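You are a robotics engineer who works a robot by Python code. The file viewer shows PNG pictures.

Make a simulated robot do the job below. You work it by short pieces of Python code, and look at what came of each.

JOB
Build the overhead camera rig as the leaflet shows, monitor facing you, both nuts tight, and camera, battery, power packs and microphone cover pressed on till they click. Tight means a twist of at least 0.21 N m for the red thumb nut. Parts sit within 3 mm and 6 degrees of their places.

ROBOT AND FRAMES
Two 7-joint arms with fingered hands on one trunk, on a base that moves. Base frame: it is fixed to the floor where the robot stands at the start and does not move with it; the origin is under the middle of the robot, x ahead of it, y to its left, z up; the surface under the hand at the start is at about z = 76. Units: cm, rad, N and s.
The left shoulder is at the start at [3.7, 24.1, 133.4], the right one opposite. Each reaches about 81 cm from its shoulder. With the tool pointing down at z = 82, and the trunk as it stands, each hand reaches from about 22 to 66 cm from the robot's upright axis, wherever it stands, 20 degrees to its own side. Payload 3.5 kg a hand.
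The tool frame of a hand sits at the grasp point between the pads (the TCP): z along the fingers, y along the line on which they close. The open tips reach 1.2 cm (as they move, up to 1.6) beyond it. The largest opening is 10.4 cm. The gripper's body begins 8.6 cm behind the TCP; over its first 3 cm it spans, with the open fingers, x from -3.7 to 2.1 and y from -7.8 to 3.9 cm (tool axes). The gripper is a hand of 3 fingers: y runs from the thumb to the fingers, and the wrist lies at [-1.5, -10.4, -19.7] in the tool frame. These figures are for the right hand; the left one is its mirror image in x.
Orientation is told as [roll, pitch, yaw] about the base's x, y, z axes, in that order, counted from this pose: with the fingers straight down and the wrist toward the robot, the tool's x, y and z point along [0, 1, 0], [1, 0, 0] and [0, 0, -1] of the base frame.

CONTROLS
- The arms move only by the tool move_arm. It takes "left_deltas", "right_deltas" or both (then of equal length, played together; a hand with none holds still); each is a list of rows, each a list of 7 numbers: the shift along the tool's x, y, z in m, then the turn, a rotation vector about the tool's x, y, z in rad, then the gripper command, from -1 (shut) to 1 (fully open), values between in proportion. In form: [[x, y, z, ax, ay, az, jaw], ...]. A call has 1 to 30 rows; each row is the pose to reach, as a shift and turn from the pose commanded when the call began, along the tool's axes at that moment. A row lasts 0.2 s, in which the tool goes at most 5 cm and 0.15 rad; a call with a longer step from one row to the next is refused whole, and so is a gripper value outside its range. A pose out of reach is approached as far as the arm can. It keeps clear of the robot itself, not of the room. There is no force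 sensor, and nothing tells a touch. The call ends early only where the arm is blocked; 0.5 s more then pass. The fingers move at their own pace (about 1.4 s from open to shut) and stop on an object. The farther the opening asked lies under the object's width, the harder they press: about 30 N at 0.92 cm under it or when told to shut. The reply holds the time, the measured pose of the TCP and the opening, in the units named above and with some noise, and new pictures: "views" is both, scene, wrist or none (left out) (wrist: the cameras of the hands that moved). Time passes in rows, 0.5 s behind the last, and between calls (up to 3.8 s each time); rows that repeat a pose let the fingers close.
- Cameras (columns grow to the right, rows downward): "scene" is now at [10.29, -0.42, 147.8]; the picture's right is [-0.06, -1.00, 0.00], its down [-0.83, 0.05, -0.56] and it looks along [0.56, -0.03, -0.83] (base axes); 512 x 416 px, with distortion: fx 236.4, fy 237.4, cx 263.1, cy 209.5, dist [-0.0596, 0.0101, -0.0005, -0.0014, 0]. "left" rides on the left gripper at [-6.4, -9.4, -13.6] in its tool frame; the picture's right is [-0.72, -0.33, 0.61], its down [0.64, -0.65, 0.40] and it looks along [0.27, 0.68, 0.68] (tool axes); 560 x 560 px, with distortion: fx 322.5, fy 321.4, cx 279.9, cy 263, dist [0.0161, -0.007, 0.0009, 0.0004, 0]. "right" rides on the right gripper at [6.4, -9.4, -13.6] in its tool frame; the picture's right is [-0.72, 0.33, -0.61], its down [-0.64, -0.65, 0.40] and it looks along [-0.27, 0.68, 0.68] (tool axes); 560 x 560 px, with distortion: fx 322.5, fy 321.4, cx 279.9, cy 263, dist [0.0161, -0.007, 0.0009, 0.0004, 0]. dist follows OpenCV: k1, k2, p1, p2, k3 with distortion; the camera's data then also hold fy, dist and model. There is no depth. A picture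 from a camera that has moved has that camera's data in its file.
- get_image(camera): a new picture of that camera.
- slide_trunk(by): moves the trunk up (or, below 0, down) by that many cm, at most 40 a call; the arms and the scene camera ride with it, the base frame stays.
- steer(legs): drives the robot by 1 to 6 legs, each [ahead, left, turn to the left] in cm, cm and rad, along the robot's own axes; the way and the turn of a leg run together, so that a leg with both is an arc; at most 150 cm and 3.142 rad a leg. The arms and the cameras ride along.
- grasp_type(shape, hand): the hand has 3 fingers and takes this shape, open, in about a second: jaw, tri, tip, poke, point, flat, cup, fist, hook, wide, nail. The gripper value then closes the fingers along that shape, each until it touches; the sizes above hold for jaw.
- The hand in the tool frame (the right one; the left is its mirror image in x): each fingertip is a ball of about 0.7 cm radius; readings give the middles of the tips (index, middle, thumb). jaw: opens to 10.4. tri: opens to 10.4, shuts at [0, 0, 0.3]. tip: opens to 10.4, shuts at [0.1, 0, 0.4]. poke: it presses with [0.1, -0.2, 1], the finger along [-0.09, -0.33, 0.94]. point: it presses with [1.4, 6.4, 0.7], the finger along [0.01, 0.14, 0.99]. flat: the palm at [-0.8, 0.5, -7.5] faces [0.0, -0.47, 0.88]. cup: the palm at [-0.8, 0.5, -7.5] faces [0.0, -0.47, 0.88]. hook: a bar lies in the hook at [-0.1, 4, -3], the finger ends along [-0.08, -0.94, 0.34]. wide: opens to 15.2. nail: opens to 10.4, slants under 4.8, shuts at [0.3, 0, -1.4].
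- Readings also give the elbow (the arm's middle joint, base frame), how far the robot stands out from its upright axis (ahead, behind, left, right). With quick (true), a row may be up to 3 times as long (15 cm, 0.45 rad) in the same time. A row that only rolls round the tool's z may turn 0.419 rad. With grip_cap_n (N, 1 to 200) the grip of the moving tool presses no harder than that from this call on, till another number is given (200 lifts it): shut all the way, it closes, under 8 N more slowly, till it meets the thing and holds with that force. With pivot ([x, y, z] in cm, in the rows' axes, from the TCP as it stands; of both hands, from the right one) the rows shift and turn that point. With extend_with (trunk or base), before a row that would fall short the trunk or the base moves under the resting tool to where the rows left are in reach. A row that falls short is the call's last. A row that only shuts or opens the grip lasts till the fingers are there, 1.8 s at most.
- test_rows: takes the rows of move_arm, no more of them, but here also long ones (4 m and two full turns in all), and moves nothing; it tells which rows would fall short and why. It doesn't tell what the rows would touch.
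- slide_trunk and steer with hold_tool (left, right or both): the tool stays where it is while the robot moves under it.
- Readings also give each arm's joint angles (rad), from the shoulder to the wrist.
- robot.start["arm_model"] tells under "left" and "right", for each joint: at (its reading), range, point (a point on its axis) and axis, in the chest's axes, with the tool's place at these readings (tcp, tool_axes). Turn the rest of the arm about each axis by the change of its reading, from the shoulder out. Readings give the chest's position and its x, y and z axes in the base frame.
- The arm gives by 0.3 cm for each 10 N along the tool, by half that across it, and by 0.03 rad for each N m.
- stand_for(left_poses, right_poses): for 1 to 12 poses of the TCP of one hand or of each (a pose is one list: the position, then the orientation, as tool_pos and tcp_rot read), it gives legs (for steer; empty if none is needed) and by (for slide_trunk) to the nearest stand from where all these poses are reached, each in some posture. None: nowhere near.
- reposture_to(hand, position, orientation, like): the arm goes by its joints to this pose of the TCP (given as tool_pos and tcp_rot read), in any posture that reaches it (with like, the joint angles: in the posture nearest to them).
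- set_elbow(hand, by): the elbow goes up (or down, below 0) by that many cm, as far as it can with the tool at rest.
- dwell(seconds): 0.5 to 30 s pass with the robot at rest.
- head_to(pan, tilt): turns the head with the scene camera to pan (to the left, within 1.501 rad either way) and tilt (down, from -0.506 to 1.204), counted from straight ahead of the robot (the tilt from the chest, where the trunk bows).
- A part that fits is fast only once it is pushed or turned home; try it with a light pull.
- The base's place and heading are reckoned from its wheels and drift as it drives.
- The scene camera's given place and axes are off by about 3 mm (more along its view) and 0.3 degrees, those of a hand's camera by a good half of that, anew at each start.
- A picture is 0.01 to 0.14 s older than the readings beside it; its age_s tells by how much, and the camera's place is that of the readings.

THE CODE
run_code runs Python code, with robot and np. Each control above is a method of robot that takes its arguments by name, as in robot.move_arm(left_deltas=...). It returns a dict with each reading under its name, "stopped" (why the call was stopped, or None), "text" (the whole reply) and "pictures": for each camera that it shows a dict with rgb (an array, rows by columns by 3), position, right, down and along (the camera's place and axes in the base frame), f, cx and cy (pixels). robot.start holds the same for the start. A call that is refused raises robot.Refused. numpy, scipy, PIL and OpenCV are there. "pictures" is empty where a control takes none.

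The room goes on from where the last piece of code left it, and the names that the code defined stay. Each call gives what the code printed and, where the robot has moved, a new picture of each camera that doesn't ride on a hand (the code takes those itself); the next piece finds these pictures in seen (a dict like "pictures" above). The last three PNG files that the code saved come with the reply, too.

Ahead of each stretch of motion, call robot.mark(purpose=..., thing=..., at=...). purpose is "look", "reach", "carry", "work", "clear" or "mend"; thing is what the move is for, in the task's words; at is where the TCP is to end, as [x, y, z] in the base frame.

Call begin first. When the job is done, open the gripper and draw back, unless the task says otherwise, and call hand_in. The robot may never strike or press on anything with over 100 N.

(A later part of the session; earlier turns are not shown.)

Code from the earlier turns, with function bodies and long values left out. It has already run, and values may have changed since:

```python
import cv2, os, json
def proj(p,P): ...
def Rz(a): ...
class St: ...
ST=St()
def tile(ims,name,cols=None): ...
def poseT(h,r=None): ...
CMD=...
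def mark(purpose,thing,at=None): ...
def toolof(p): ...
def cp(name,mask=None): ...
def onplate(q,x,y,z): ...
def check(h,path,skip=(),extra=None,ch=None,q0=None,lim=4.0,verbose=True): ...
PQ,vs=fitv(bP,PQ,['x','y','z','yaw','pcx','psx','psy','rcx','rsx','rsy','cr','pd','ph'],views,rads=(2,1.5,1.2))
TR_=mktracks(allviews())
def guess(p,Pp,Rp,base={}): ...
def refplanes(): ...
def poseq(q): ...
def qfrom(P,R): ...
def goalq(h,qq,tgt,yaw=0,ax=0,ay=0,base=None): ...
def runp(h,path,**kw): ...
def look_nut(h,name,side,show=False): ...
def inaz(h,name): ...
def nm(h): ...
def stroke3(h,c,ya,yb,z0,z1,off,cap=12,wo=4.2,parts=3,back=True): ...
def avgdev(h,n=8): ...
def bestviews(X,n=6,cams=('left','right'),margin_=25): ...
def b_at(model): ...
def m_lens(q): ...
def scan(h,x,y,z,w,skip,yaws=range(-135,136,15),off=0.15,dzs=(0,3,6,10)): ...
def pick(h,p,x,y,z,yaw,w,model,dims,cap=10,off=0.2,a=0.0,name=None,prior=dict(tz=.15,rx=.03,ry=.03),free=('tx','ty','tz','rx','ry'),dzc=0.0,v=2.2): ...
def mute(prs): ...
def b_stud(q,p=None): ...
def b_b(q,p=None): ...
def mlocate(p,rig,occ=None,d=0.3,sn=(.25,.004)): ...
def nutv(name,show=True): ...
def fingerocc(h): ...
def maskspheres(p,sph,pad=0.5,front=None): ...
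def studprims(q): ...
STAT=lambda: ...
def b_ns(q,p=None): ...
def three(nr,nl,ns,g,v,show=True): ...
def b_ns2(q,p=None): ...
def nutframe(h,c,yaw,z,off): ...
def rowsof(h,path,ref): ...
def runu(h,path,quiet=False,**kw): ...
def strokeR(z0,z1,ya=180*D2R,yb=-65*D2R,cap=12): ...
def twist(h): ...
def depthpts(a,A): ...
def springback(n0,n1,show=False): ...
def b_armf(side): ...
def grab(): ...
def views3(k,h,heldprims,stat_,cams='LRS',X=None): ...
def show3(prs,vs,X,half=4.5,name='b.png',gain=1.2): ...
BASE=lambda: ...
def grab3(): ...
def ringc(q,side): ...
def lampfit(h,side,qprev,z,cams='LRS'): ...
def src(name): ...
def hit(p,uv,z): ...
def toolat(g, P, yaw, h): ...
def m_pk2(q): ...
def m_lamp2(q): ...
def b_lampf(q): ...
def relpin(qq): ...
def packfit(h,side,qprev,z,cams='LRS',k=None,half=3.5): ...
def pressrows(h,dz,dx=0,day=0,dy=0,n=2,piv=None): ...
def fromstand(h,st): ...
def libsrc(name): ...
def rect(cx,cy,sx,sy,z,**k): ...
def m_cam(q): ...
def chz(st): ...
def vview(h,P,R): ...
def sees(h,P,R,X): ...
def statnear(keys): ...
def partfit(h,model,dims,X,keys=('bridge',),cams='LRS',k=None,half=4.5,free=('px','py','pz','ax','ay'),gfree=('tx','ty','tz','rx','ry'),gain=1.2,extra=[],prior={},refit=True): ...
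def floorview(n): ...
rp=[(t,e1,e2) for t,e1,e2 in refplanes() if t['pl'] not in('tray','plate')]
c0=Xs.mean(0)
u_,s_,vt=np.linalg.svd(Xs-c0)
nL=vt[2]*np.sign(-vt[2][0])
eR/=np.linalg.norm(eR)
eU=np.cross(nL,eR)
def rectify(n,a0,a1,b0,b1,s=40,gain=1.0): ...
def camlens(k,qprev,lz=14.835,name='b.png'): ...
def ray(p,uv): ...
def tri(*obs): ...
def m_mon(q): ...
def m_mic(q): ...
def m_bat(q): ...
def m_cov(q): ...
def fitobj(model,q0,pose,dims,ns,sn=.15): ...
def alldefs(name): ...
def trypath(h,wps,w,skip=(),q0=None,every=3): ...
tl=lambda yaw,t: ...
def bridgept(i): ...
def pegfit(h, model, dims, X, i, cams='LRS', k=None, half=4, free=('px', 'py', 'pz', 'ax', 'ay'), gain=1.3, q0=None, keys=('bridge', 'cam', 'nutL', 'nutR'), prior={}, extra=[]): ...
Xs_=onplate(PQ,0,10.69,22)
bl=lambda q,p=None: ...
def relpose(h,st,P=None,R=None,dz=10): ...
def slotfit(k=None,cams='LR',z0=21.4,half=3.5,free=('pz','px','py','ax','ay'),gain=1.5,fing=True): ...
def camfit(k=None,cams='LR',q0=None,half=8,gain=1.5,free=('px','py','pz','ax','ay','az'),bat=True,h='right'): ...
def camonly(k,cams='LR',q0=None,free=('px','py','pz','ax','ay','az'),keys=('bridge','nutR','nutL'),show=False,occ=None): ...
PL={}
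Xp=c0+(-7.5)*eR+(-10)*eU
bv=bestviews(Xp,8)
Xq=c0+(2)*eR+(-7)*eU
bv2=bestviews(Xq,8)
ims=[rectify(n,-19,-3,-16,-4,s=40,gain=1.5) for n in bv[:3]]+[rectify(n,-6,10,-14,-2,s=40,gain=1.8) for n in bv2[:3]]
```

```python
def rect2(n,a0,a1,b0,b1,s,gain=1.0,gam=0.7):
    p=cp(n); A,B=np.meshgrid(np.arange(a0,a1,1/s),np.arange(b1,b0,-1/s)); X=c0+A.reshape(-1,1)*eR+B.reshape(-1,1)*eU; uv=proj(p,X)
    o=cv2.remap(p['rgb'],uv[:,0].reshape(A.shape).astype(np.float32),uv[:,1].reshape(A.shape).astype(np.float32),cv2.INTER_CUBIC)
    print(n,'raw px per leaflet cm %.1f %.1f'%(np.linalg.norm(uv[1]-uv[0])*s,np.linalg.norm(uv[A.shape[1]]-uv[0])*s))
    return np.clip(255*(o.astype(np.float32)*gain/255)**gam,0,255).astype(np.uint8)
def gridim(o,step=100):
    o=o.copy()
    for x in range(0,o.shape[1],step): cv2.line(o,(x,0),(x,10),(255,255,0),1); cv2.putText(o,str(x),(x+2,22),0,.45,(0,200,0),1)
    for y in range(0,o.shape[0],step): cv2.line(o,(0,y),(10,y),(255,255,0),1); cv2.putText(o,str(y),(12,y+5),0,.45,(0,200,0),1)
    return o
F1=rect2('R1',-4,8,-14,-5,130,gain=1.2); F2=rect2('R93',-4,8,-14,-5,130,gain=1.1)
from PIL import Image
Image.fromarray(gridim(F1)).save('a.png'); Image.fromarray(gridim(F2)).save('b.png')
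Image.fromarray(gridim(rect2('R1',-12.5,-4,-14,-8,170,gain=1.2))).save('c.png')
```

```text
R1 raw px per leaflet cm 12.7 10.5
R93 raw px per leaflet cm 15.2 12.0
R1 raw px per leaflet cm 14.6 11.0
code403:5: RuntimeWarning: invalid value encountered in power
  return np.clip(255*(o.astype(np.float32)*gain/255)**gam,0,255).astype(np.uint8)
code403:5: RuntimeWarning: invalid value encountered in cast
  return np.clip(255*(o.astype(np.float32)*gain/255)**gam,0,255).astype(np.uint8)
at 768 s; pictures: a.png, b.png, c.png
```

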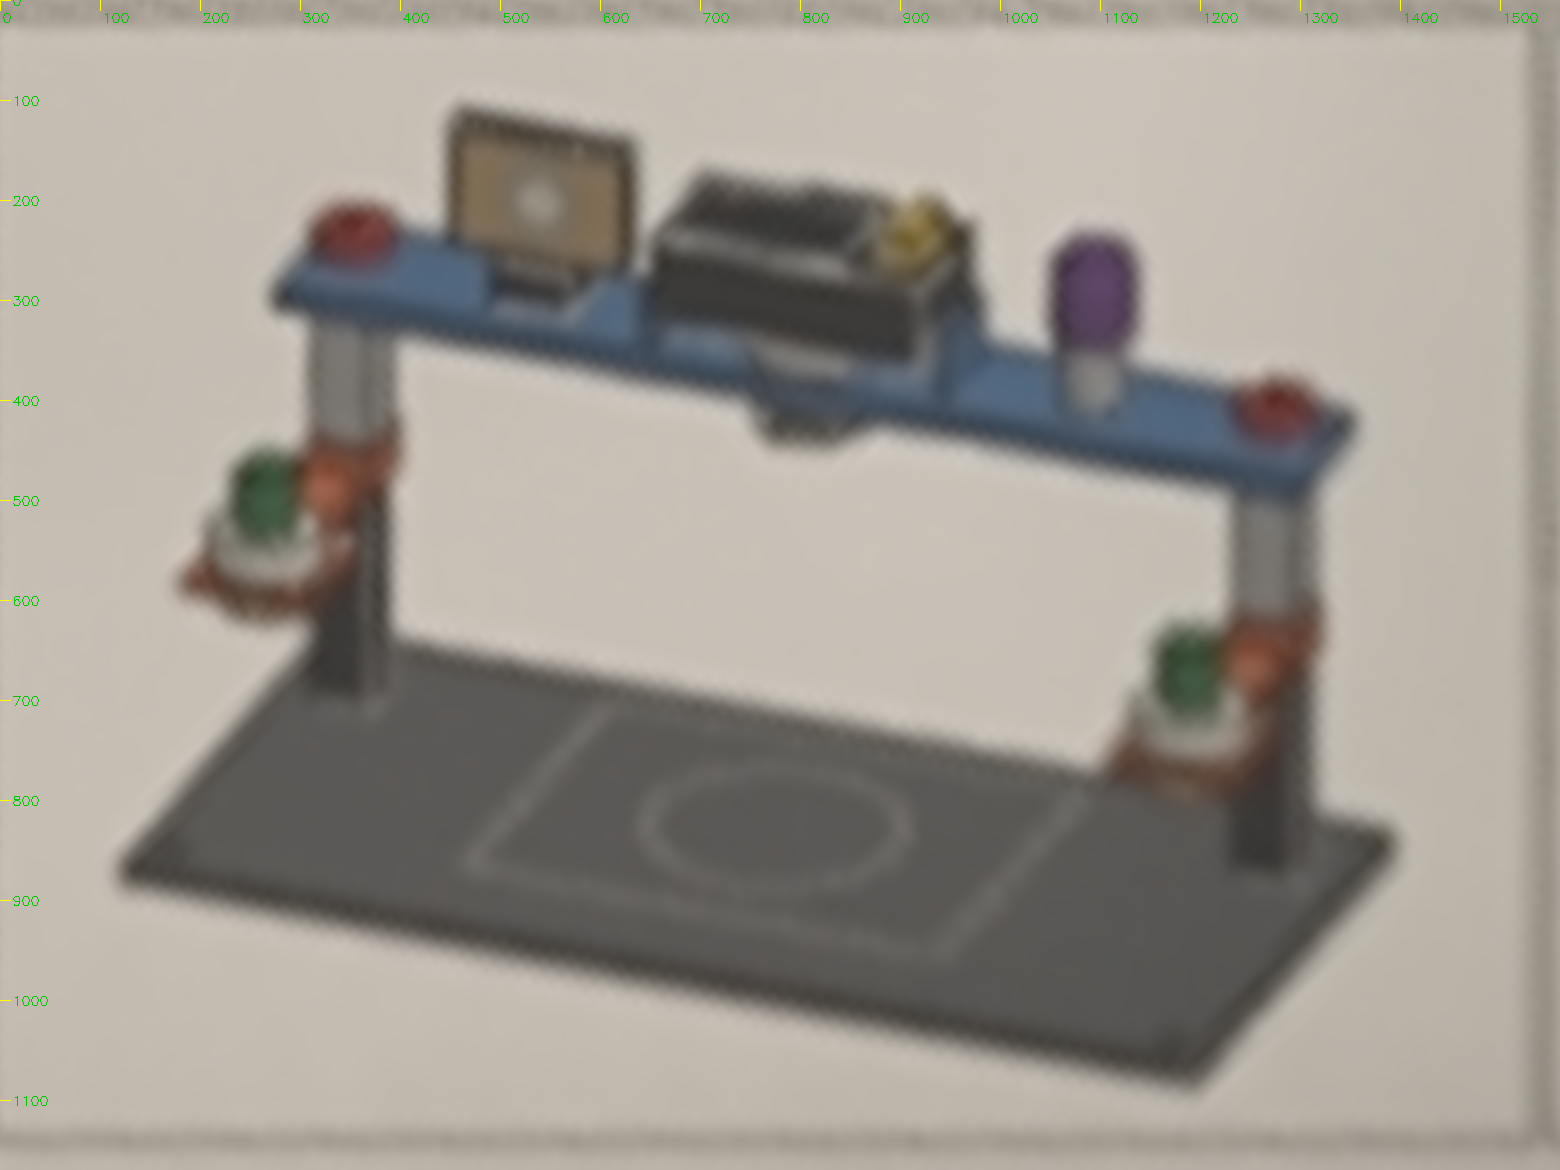

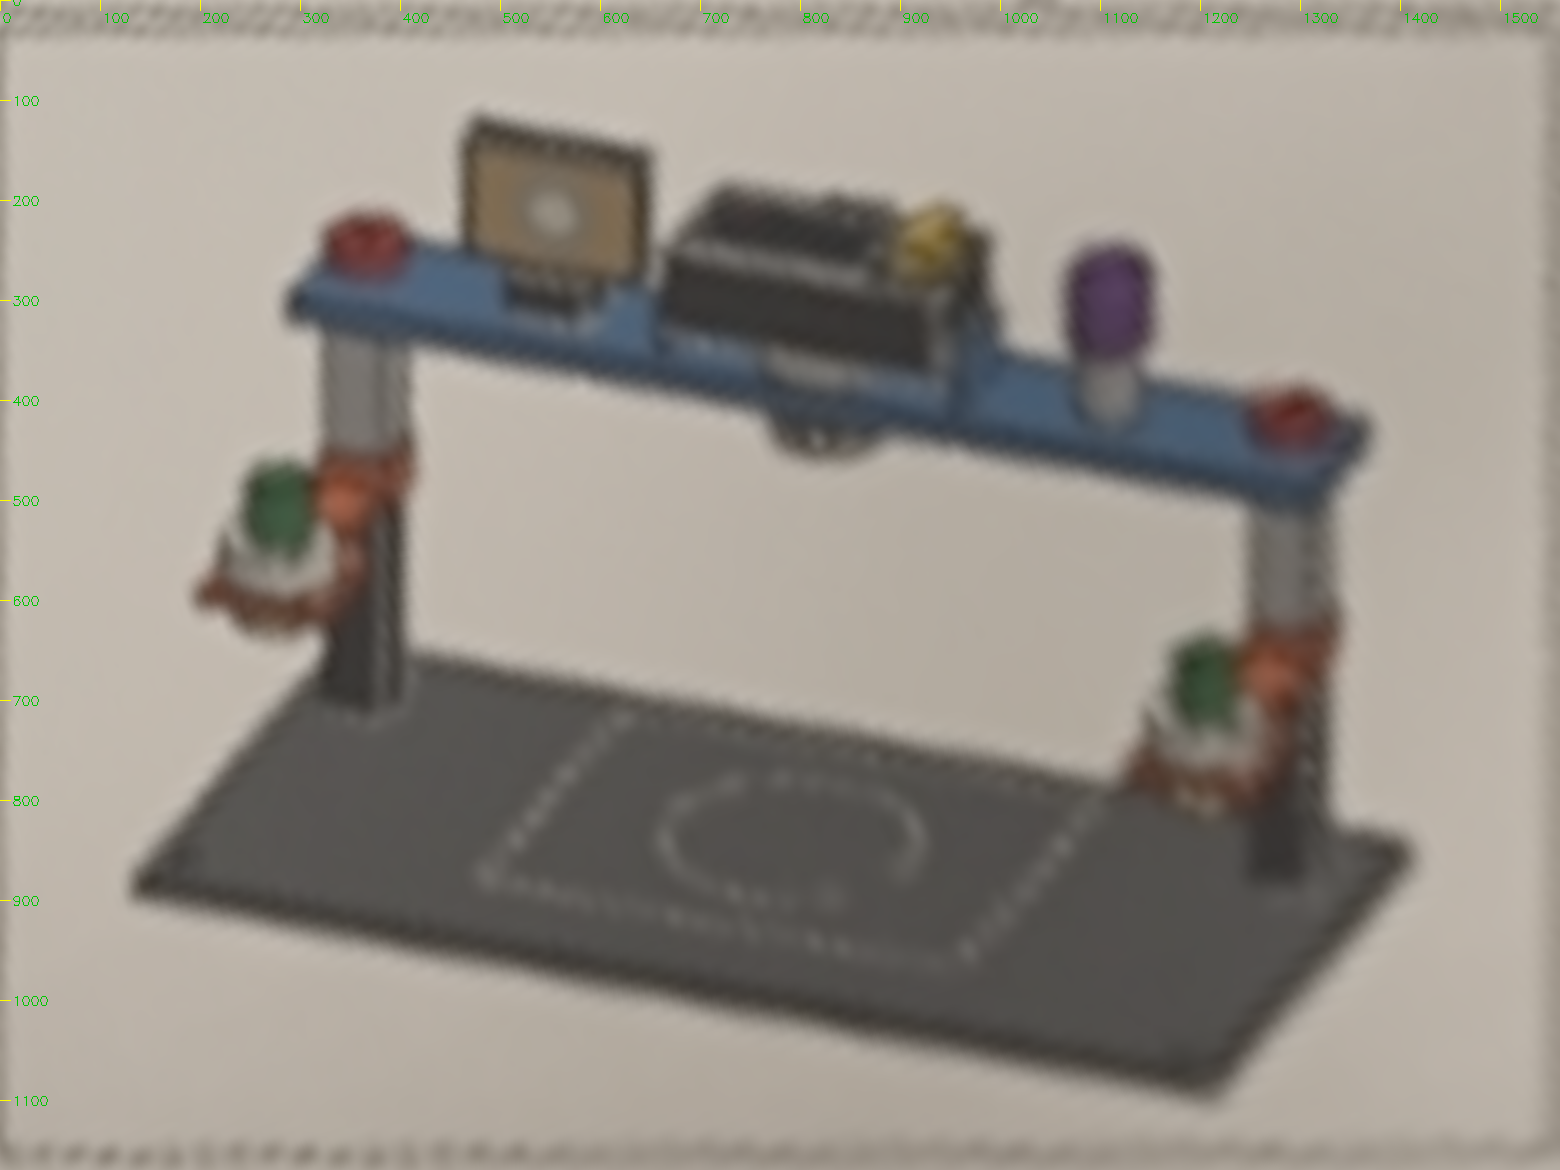

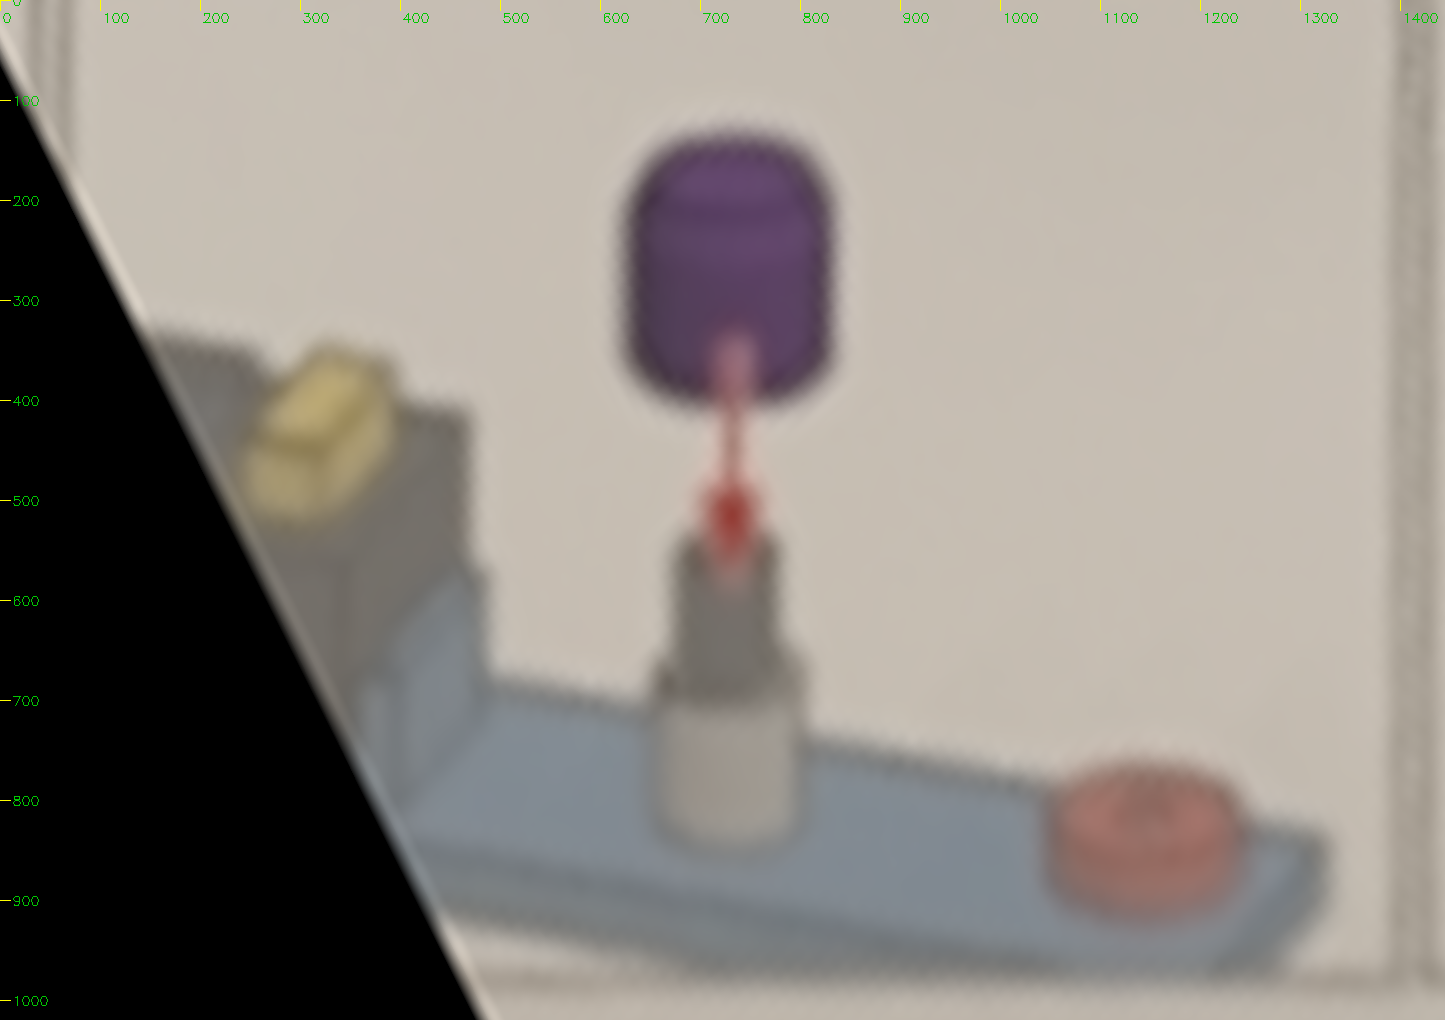

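```python
Pc,Rc=CMD['right']; print(qfrom(Pc,np.eye(3)))
Pg=onplate(PQ,0.33,0.08,21.65); Ph=Pg+[0,0,3.0]
path=[(Pc,Rc,4.6),(Pc+[0,0.3,0.3],Rc,6.2),(Pc*0.5+Ph*0.5+[0,0,0.4],Rc,7.8),(Ph,Rc,8.4),(Pg+[0,0,1.6],Rc,8.4),(Pg+[0,0,0.5],Rc,8.4),(Pg,Rc,8.4)]
check('right',path,(),None)
check('right',path,('camP',),None)
```

```text
{'px': np.float64(-0.15021781268923812), 'py': np.float64(-4.47000029651535), 'pz': np.float64(24.429999999999993), 'ax': np.float64(0.0), 'ay': np.float64(0.0), 'az': np.float64(0.0027226619792388687)}
right n 7 end [ 53.36 -64.46  98.81] rpy [ 0.   0.  -0.2] ikerr 0.01 q [ 0.34  0.02 -0.88  1.51 -0.24 -1.3   0.92] elb [ 25. -87. 117.] | camP 0.3(finger@0), lensP 2.1(thumb@6), rbridge 2.8(finger@0)
right n 7 end [ 53.36 -64.46  98.81] rpy [ 0.   0.  -0.2] ikerr 0.01 q [ 0.34  0.02 -0.88  1.51 -0.24 -1.3   0.92] elb [ 25. -87. 117.] | lensP 2.1(thumb@6), rbridge 2.8(finger@0)
at 768 s; pictures: none, as the robot has not moved
```

```python
mark('mend','camera, take it at its middle',Pg)
runp('right',path,grip_cap_n=26)
k=grab3(); qc,vs=camonly(k,show=True,keys=('bridge','nutR','nutL','mic','mon'))
Pv,Rv=toolof(vs[1]); tips=np.array(ST.r['right_fingertips'])@Rv.T+Pv; print((tips-onplate(PQ,0,0,0))@Rz(PQ['yaw']))
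print(guess(vs[1],*poseq(qc)))
```

```text
right t=770.9 [ 53.45 -64.34  98.86] rpy [-0.17 -0.11 -0.24] dev [0.09 0.13 0.05] drot(mrad) [-3. -2. -1.] w 8.46 elb [ 24. -87. 117.] q [ 0.34  0.01 -0.87  1.51 -0.25 -1.3   0.91]
221 {'px': 0.013, 'py': 0.036, 'pz': 19.325, 'ax': 0.013, 'ay': 0.028, 'az': 0.031} score 0.36
[[ 5.49  0.88 21.05]
 [ 5.43 -0.85 21.12]
 [-4.49  0.32 21.16]]
{'tx': np.float64(-0.24118149239322906), 'ty': np.float64(-0.5428083013372764), 'tz': np.float64(2.1512163961412196), 'rx': np.float64(0.028762901599127325), 'ry': np.float64(0.02553351987366987), 'rz': np.float64(-0.034348600760895256)}
at 771 s; pictures: scene, b.png
```

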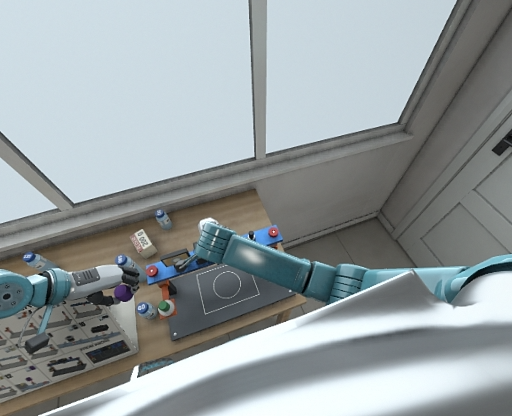

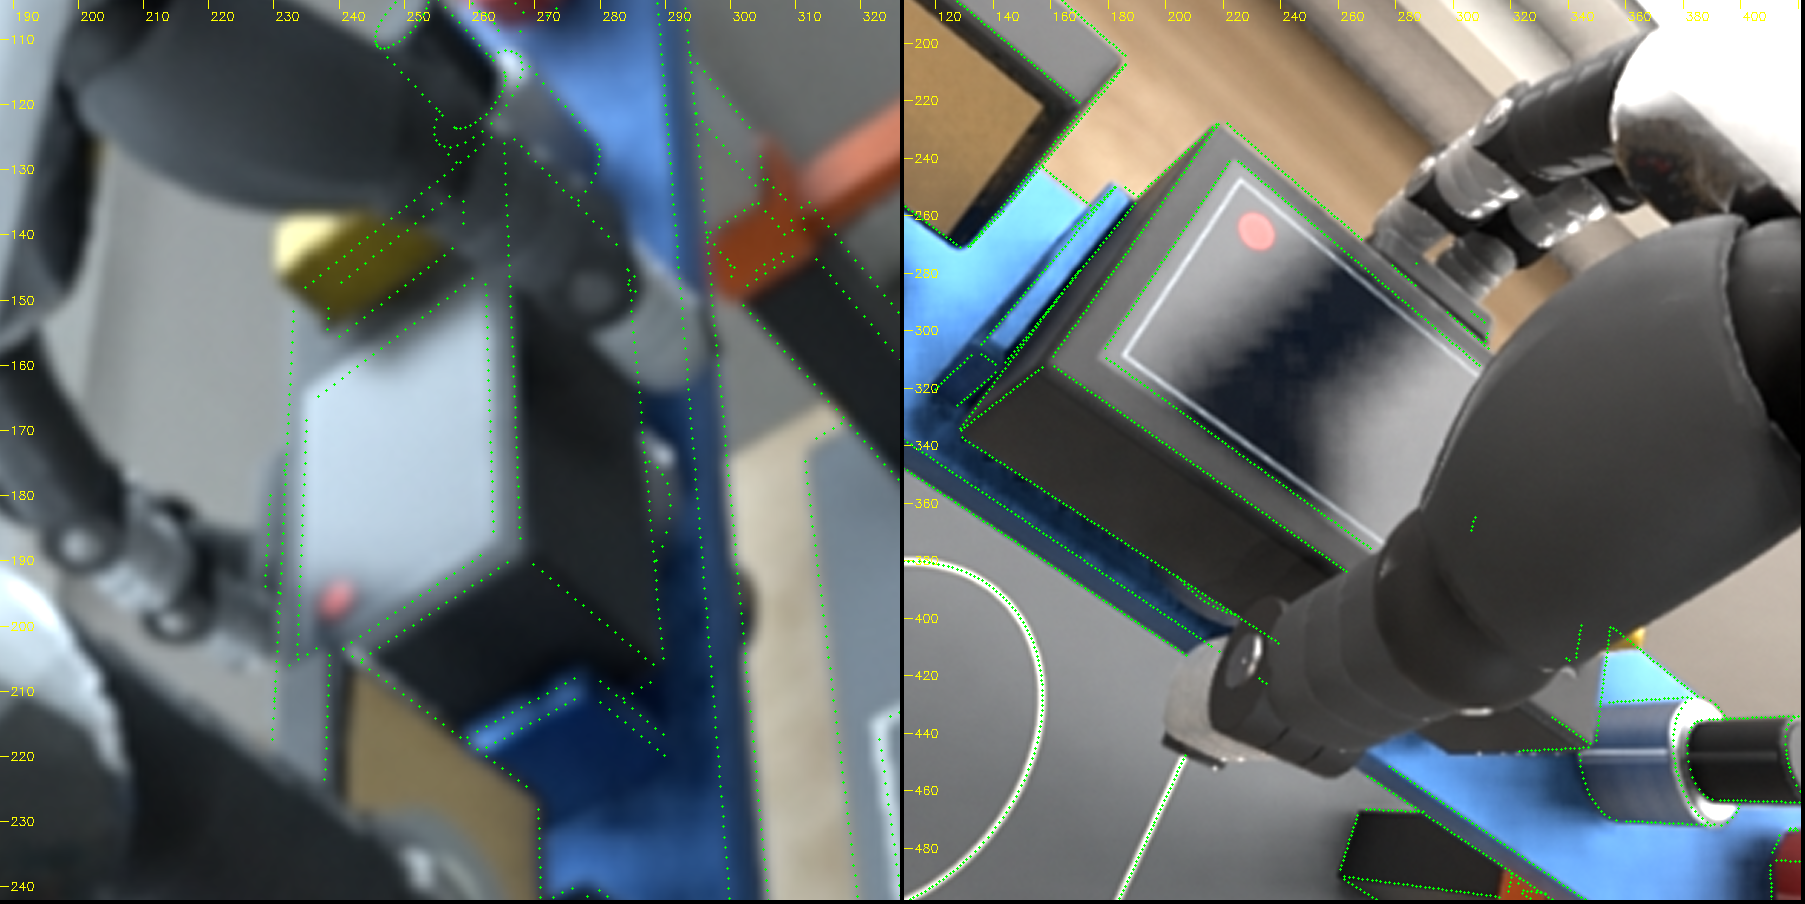

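```python
Pc,Rc=CMD['right']
wc=5.2
runp('right',[(Pc,Rc,wc)],grip_cap_n=26); print(ST.r['right_fingertips'])
k=grab3(); qc0,vs=camonly(k,keys=('bridge','nutR','nutL','mic','mon'),q0=qc); g0=guess(vs[1],*poseq(qc0)); print({a:round(float(b_),3) for a,b_ in g0.items()})
mark('mend','camera, lift it clear of its clips',Pc+[0,0,1.7])
runp('right',[(Pc+[0,0,0.5],Rc,wc),(Pc+[0,0,1.1],Rc,wc),(Pc+[0,0,1.7],Rc,wc)]); print(ST.r['right_fingertips'])
k=grab3(); qc,vs=camonly(k,show=True,keys=('bridge','nutR','nutL','mic','mon'),q0=dict(qc0,pz=qc0['pz']+1.5)); g1=guess(vs[1],*poseq(qc)); print({a:round(float(b_),3) for a,b_ in g1.items()})
tile([cp('R%d'%k)['rgb'],cp('L%d'%k)['rgb']],'a.png')
```

```text
right t=772.3 [ 53.47 -64.33  98.89] rpy [-0.06 -0.11 -0.24] dev [0.11 0.13 0.08] drot(mrad) [-1. -2. -1.] w 5.65 elb [ 24. -87. 117.] q [ 0.34  0.01 -0.87  1.51 -0.25 -1.3   0.91]
[[0.6, 3.58, 0.34], [-1.04, 3.65, 0.44], [0.04, -3.91, 0.29]]
222 {'px': -0.021, 'py': 0.034, 'pz': 19.305, 'ax': 0.015, 'ay': 0.03, 'az': 0.026} score 0.36
{'tx': -0.252, 'ty': -0.623, 'tz': 2.193, 'rx': 0.03, 'ry': 0.026, 'rz': -0.029}
right t=773.4 [ 53.57 -64.31 100.58] rpy [-0.06 -0.11 -0.24] dev [0.21 0.15 0.07] drot(mrad) [-1. -2. -1.] w 5.79 elb [ 25. -87. 118.] q [ 0.36  0.02 -0.88  1.56 -0.22 -1.36  0.9 ]
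[[0.63, 3.46, 0.45], [-1.16, 3.61, 0.42], [0.01, -3.93, 0.34]]
223 {'px': -0.105, 'py': 0.089, 'pz': 21.029, 'ax': 0.031, 'ay': 0.026, 'az': 0.026} score 0.39
{'tx': -0.264, 'ty': -0.685, 'tz': 2.193, 'rx': 0.028, 'ry': 0.042, 'rz': -0.029}
at 773 s; pictures: scene, b.png, a.png
```

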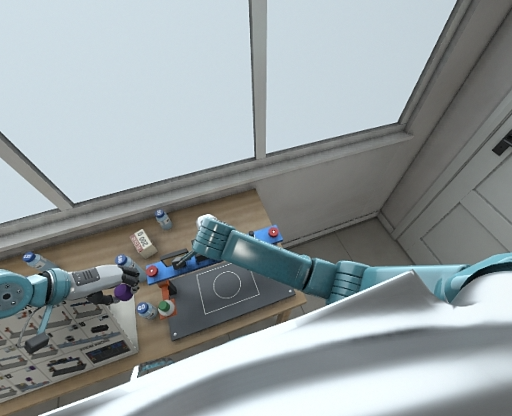

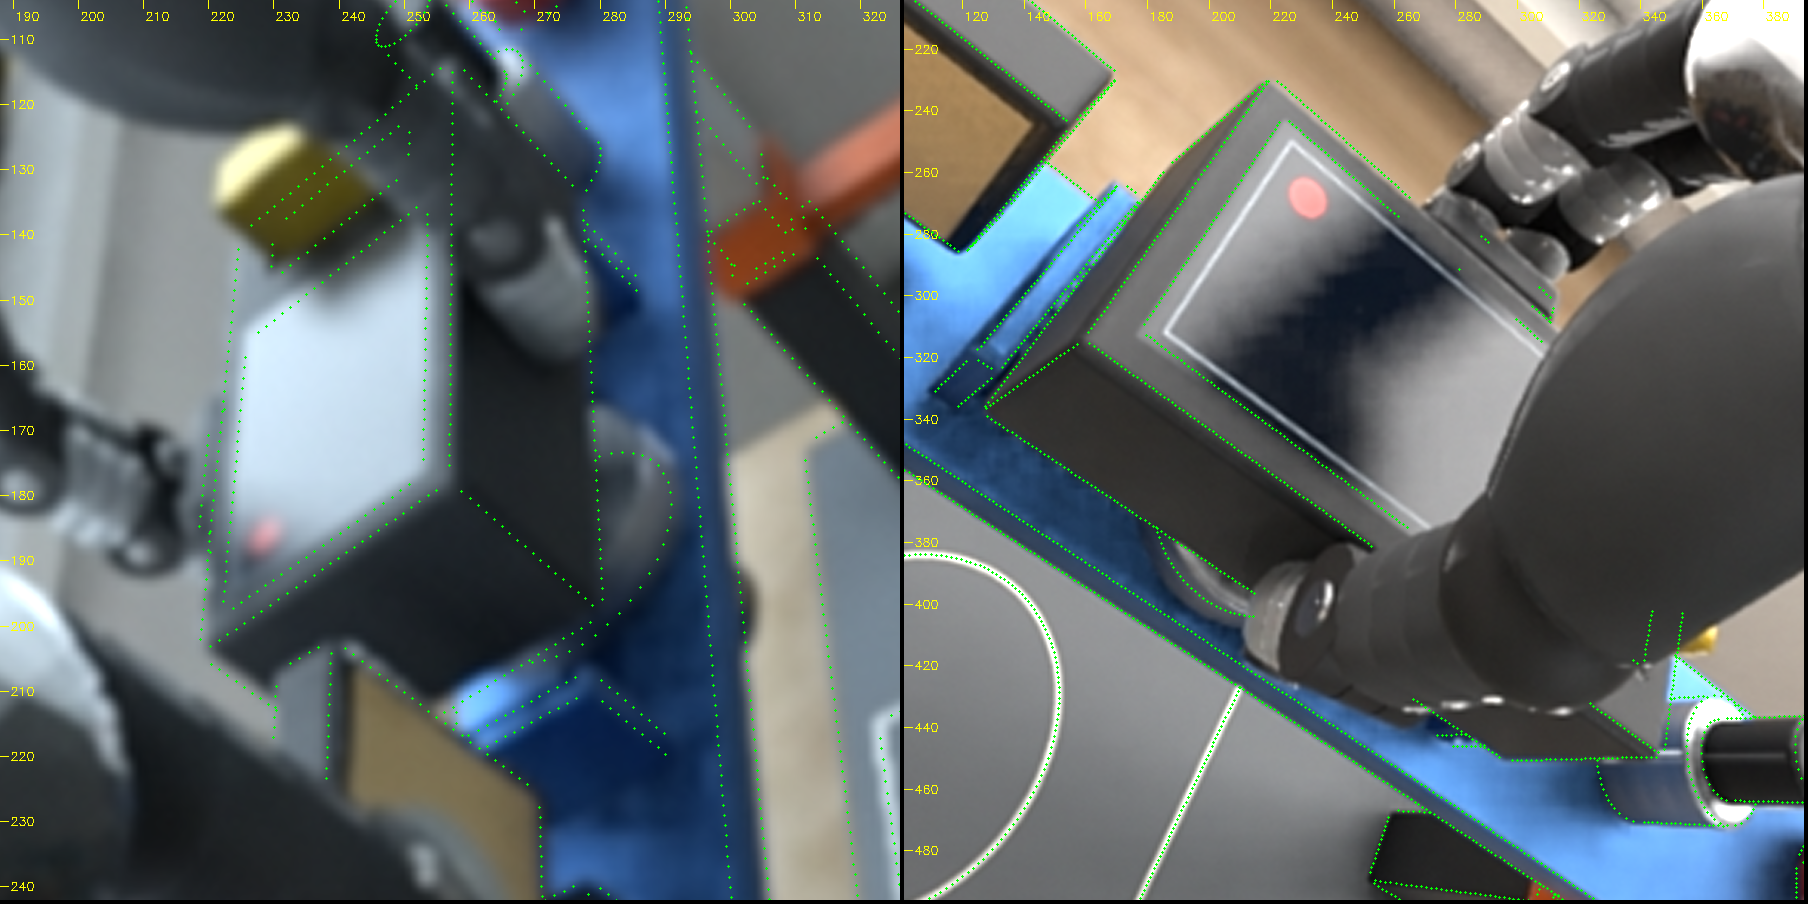

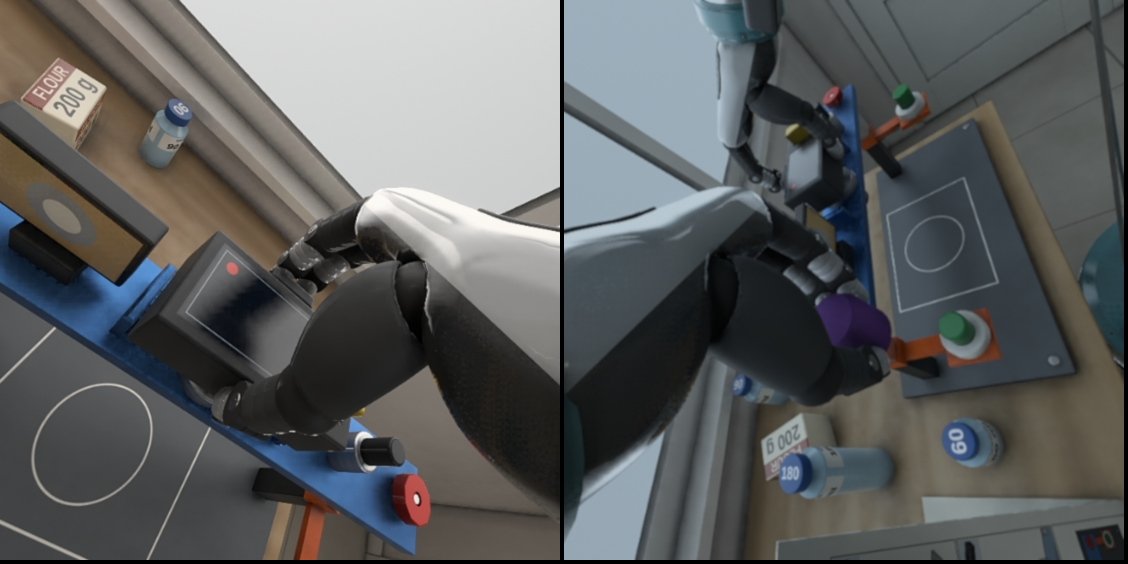

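```python
KEYC=('bridge','nutR','nutL','mic','mon')
P1,R1=goalq('right',qc,[-0.03,-0.055,20.85],yaw=0.002,ax=0.002,ay=0.022)
P2=P1+[0,0,-1.15]
mark('work','camera, press home between the clips',P2+[0,0,-1.4])
runp('right',[(P1,R1,wc),(P1+[0,0,-0.3],R1,wc),(P1+[0,0,-0.75],R1,wc),(P2,R1,wc)])
k=grab3(); qc,vs=camonly(k,show=True,keys=KEYC,q0=dict(px=-.03,py=-.05,pz=19.7,ax=0,ay=.02,az=0)); g1=guess(vs[1],*poseq(qc)); print({a:round(float(b_),3) for a,b_ in g1.items()}); print(ST.r['right_fingertips'])
```

```text
right t=774.8 [ 53.53 -64.34  99.26] rpy [-1.55 -0.11 -1.5 ] dev [0.11 0.2  0.08] drot(mrad) [2. 2. 0.] w 5.78 elb [ 25. -87. 118.] q [ 0.36 -0.   -0.89  1.5  -0.26 -1.34  0.93]
224 {'px': -0.093, 'py': -0.026, 'pz': 19.633, 'ax': 0.018, 'ay': 0.029, 'az': 0.011} score 0.37
{'tx': -0.19, 'ty': -0.715, 'tz': 2.233, 'rx': 0.031, 'ry': 0.052, 'rz': -0.037}
[[0.68, 3.51, 0.45], [-1.16, 3.61, 0.42], [0.01, -3.93, 0.34]]
at 775 s; pictures: scene, b.png
```

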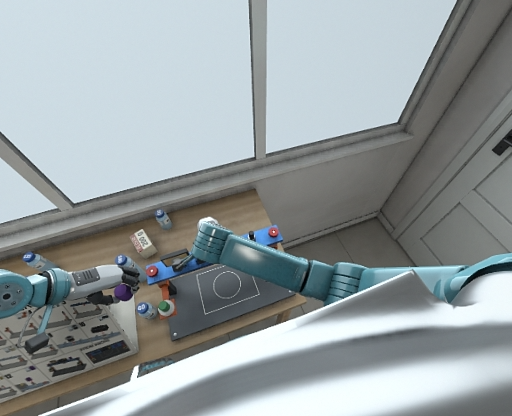

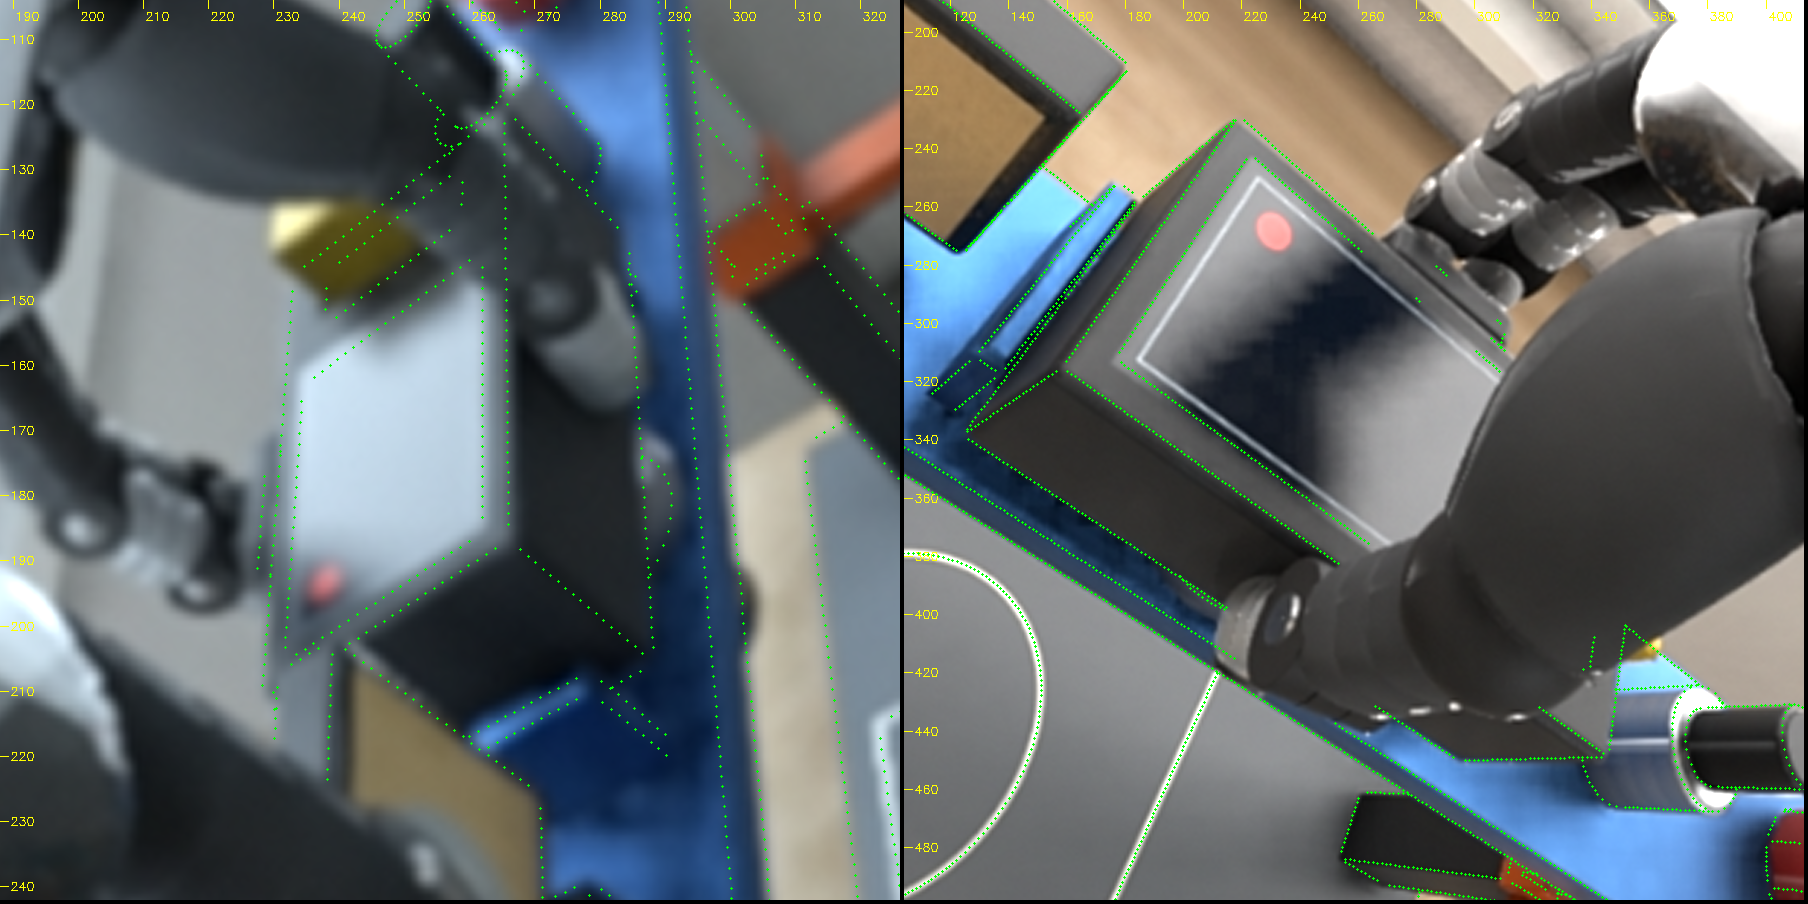

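```python
P1,R1=goalq('right',qc,[-0.02,-0.05,19.3],yaw=0.003,ax=0.005,ay=0.026)
runp('right',[(P1+[0,0,0.1],R1,wc),(P1+[0,0,-0.2],R1,wc),(P1+[0,0,-0.45],R1,wc)])
k=grab3(); qc,vs=camonly(k,show=True,keys=KEYC,q0=dict(px=-.03,py=-.05,pz=19.3,ax=0,ay=.02,az=0)); g1=guess(vs[1],*poseq(qc)); print({a:round(float(b_),3) for a,b_ in g1.items()}); print(ST.r['right_fingertips'])
kA=k
```

```text
right t=775.9 [ 53.61 -64.35  98.7 ] rpy [-2.41 -0.29 -1.84] dev [0.11 0.19 0.3 ] drot(mrad) [0. 2. 2.] w 5.78 elb [ 25. -86. 117.] q [ 0.36 -0.01 -0.9   1.47 -0.28 -1.34  0.94]
225 {'px': -0.046, 'py': -0.035, 'pz': 19.213, 'ax': 0.02, 'ay': 0.029, 'az': -0.004} score 0.37
{'tx': -0.162, 'ty': -0.729, 'tz': 2.169, 'rx': 0.035, 'ry': 0.067, 'rz': -0.03}
[[0.66, 3.51, 0.38], [-1.16, 3.61, 0.42], [0.01, -3.93, 0.34]]
at 776 s; pictures: scene, b.png
```

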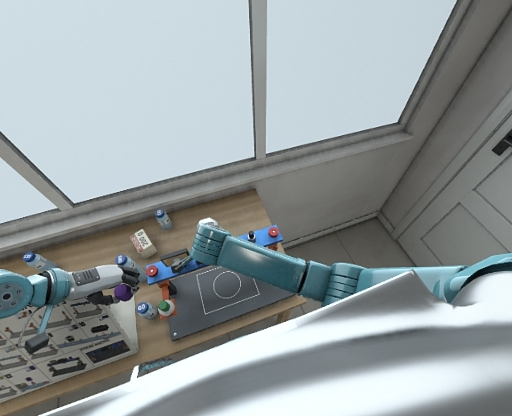

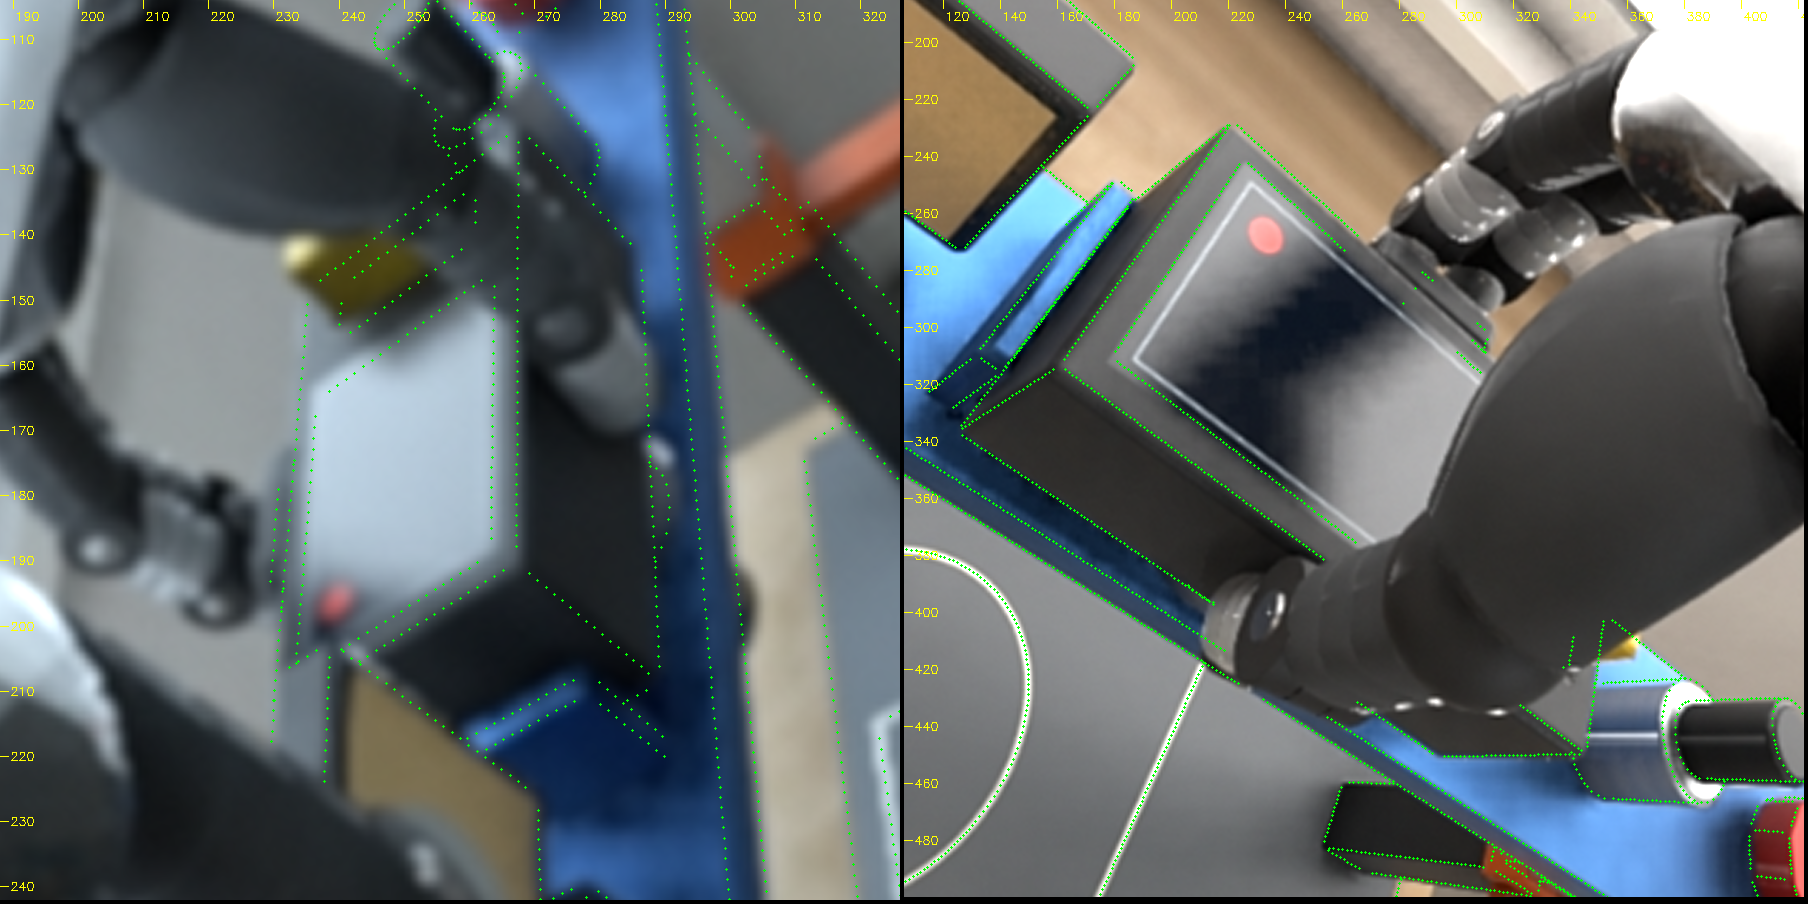

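```python
Pc,Rc=CMD['right']; Pseat=Pc+[0,0,0.22]
runp('right',[(Pc+[0,0,-0.35],Rc,wc),(Pc+[0,0,-0.72],Rc,wc)])
k=grab3(); qc,vs=camonly(k,show=True,keys=KEYC,q0=qc); g1=guess(vs[1],*poseq(qc)); print({a:round(float(b_),3) for a,b_ in g1.items()}); print(ST.r['right_fingertips'])
kB=k
```

```text
right t=776.9 [ 53.63 -64.36  98.63] rpy [-2.35 -0.46 -1.95] dev [0.14 0.19 0.95] drot(mrad) [ 1. -1.  0.] w 5.76 elb [ 25. -86. 118.] q [ 0.36 -0.02 -0.89  1.46 -0.29 -1.33  0.95]
226 {'px': -0.031, 'py': -0.038, 'pz': 19.19, 'ax': 0.02, 'ay': 0.028, 'az': -0.003} score 0.37
{'tx': -0.234, 'ty': -0.762, 'tz': 2.062, 'rx': 0.038, 'ry': 0.064, 'rz': -0.032}
[[0.5, 3.5, 0.37], [-1.16, 3.61, 0.42], [0.01, -3.93, 0.34]]
at 777 s; pictures: scene, b.png
```

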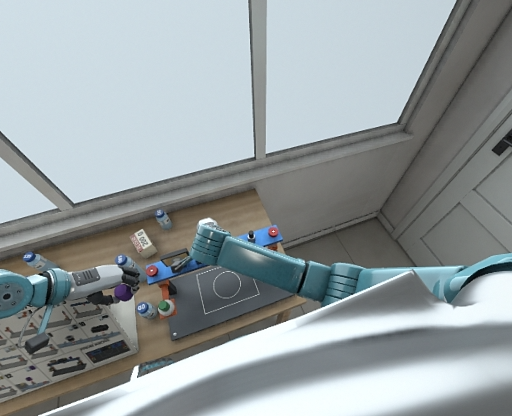

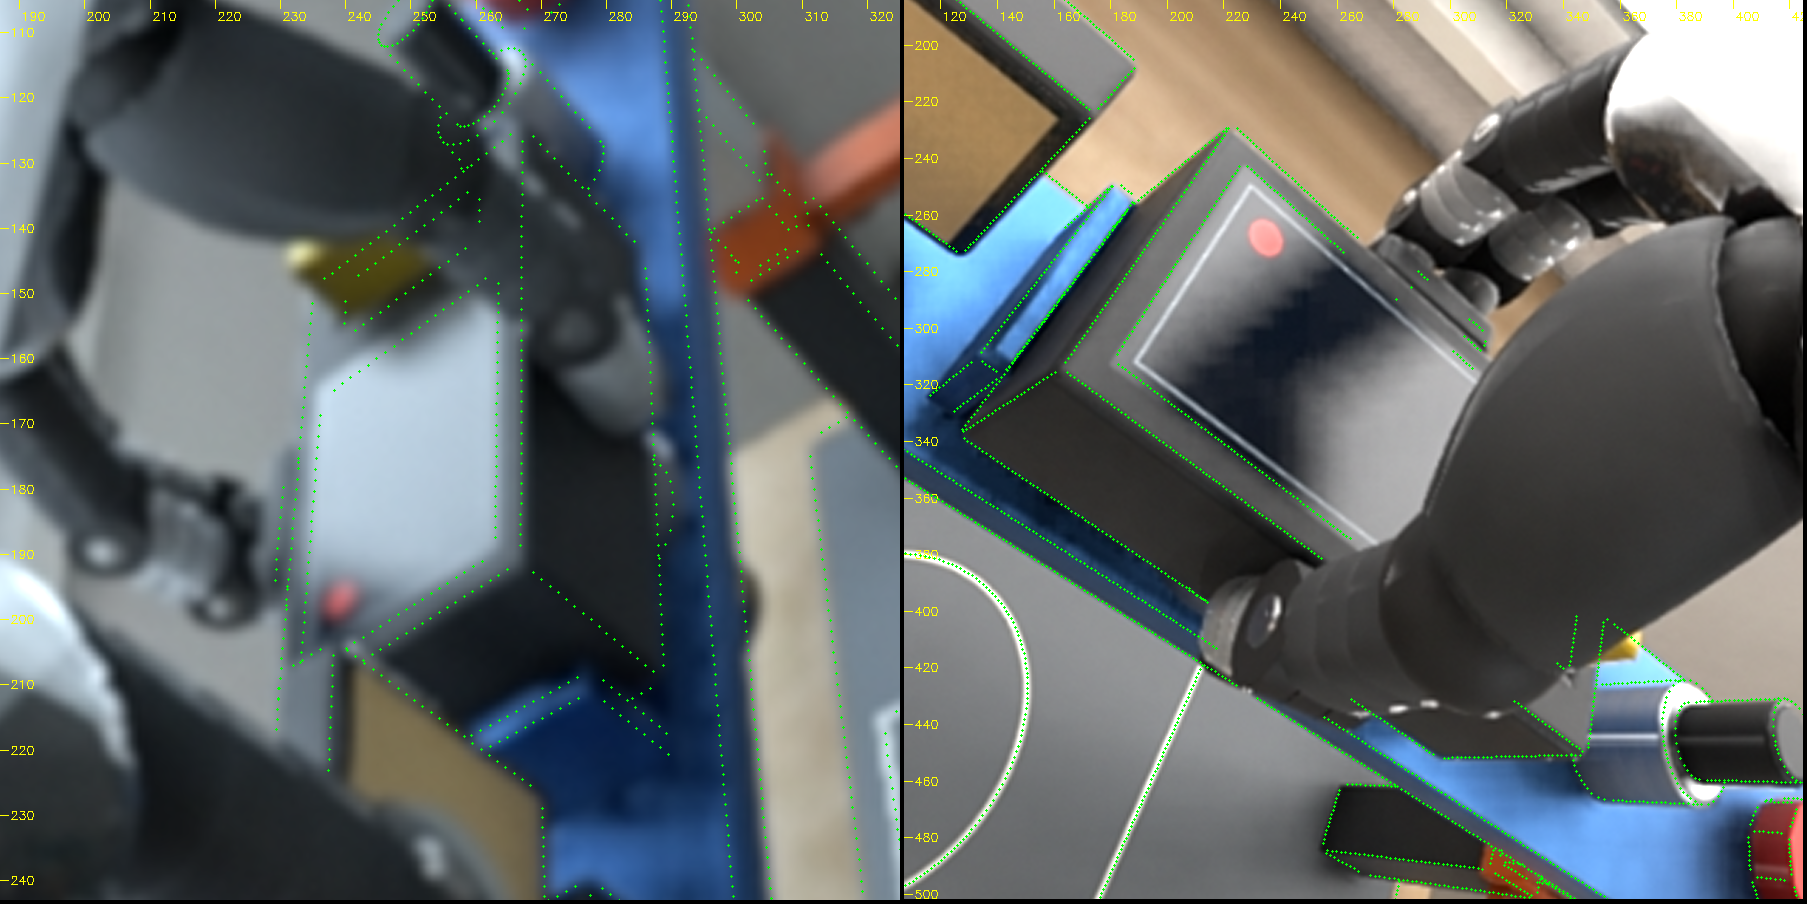

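```python
Pc,Rc=CMD['right']
mark('work','camera, light pull',Pc+[0,0,1.25])
runp('right',[(Pc+[0,0,0.45],Rc,wc),(Pc+[0,0,0.9],Rc,wc),(Pc+[0,0,1.25],Rc,wc)])
k=grab3(); qc,vs=camonly(k,show=True,keys=KEYC,q0=qc); g1=guess(vs[1],*poseq(qc)); print({a:round(float(b_),3) for a,b_ in g1.items()}); print(ST.r['right_fingertips'])
kC=k
print(np.mean([poseT('right')[0]],0), CMD['right'][0])
```

```text
right t=778.0 [ 53.47 -64.4   98.7 ] rpy [-2.64 -0.11 -1.95] dev [-0.03  0.14 -0.23] drot(mrad) [-3.  6.  0.] w 5.72 elb [ 25. -86. 118.] q [ 0.36 -0.01 -0.89  1.48 -0.29 -1.34  0.94]
227 {'px': -0.047, 'py': -0.037, 'pz': 19.216, 'ax': 0.02, 'ay': 0.028, 'az': -0.004} score 0.37
{'tx': -0.124, 'ty': -0.721, 'tz': 2.245, 'rx': 0.028, 'ry': 0.071, 'rz': -0.03}
[[0.64, 3.48, 0.43], [-1.16, 3.61, 0.42], [0.02, -3.98, 0.33]]
[ 53.47 -64.4   98.7 ] [ 53.49 -64.54  98.93]
at 778 s; pictures: scene, b.png
```

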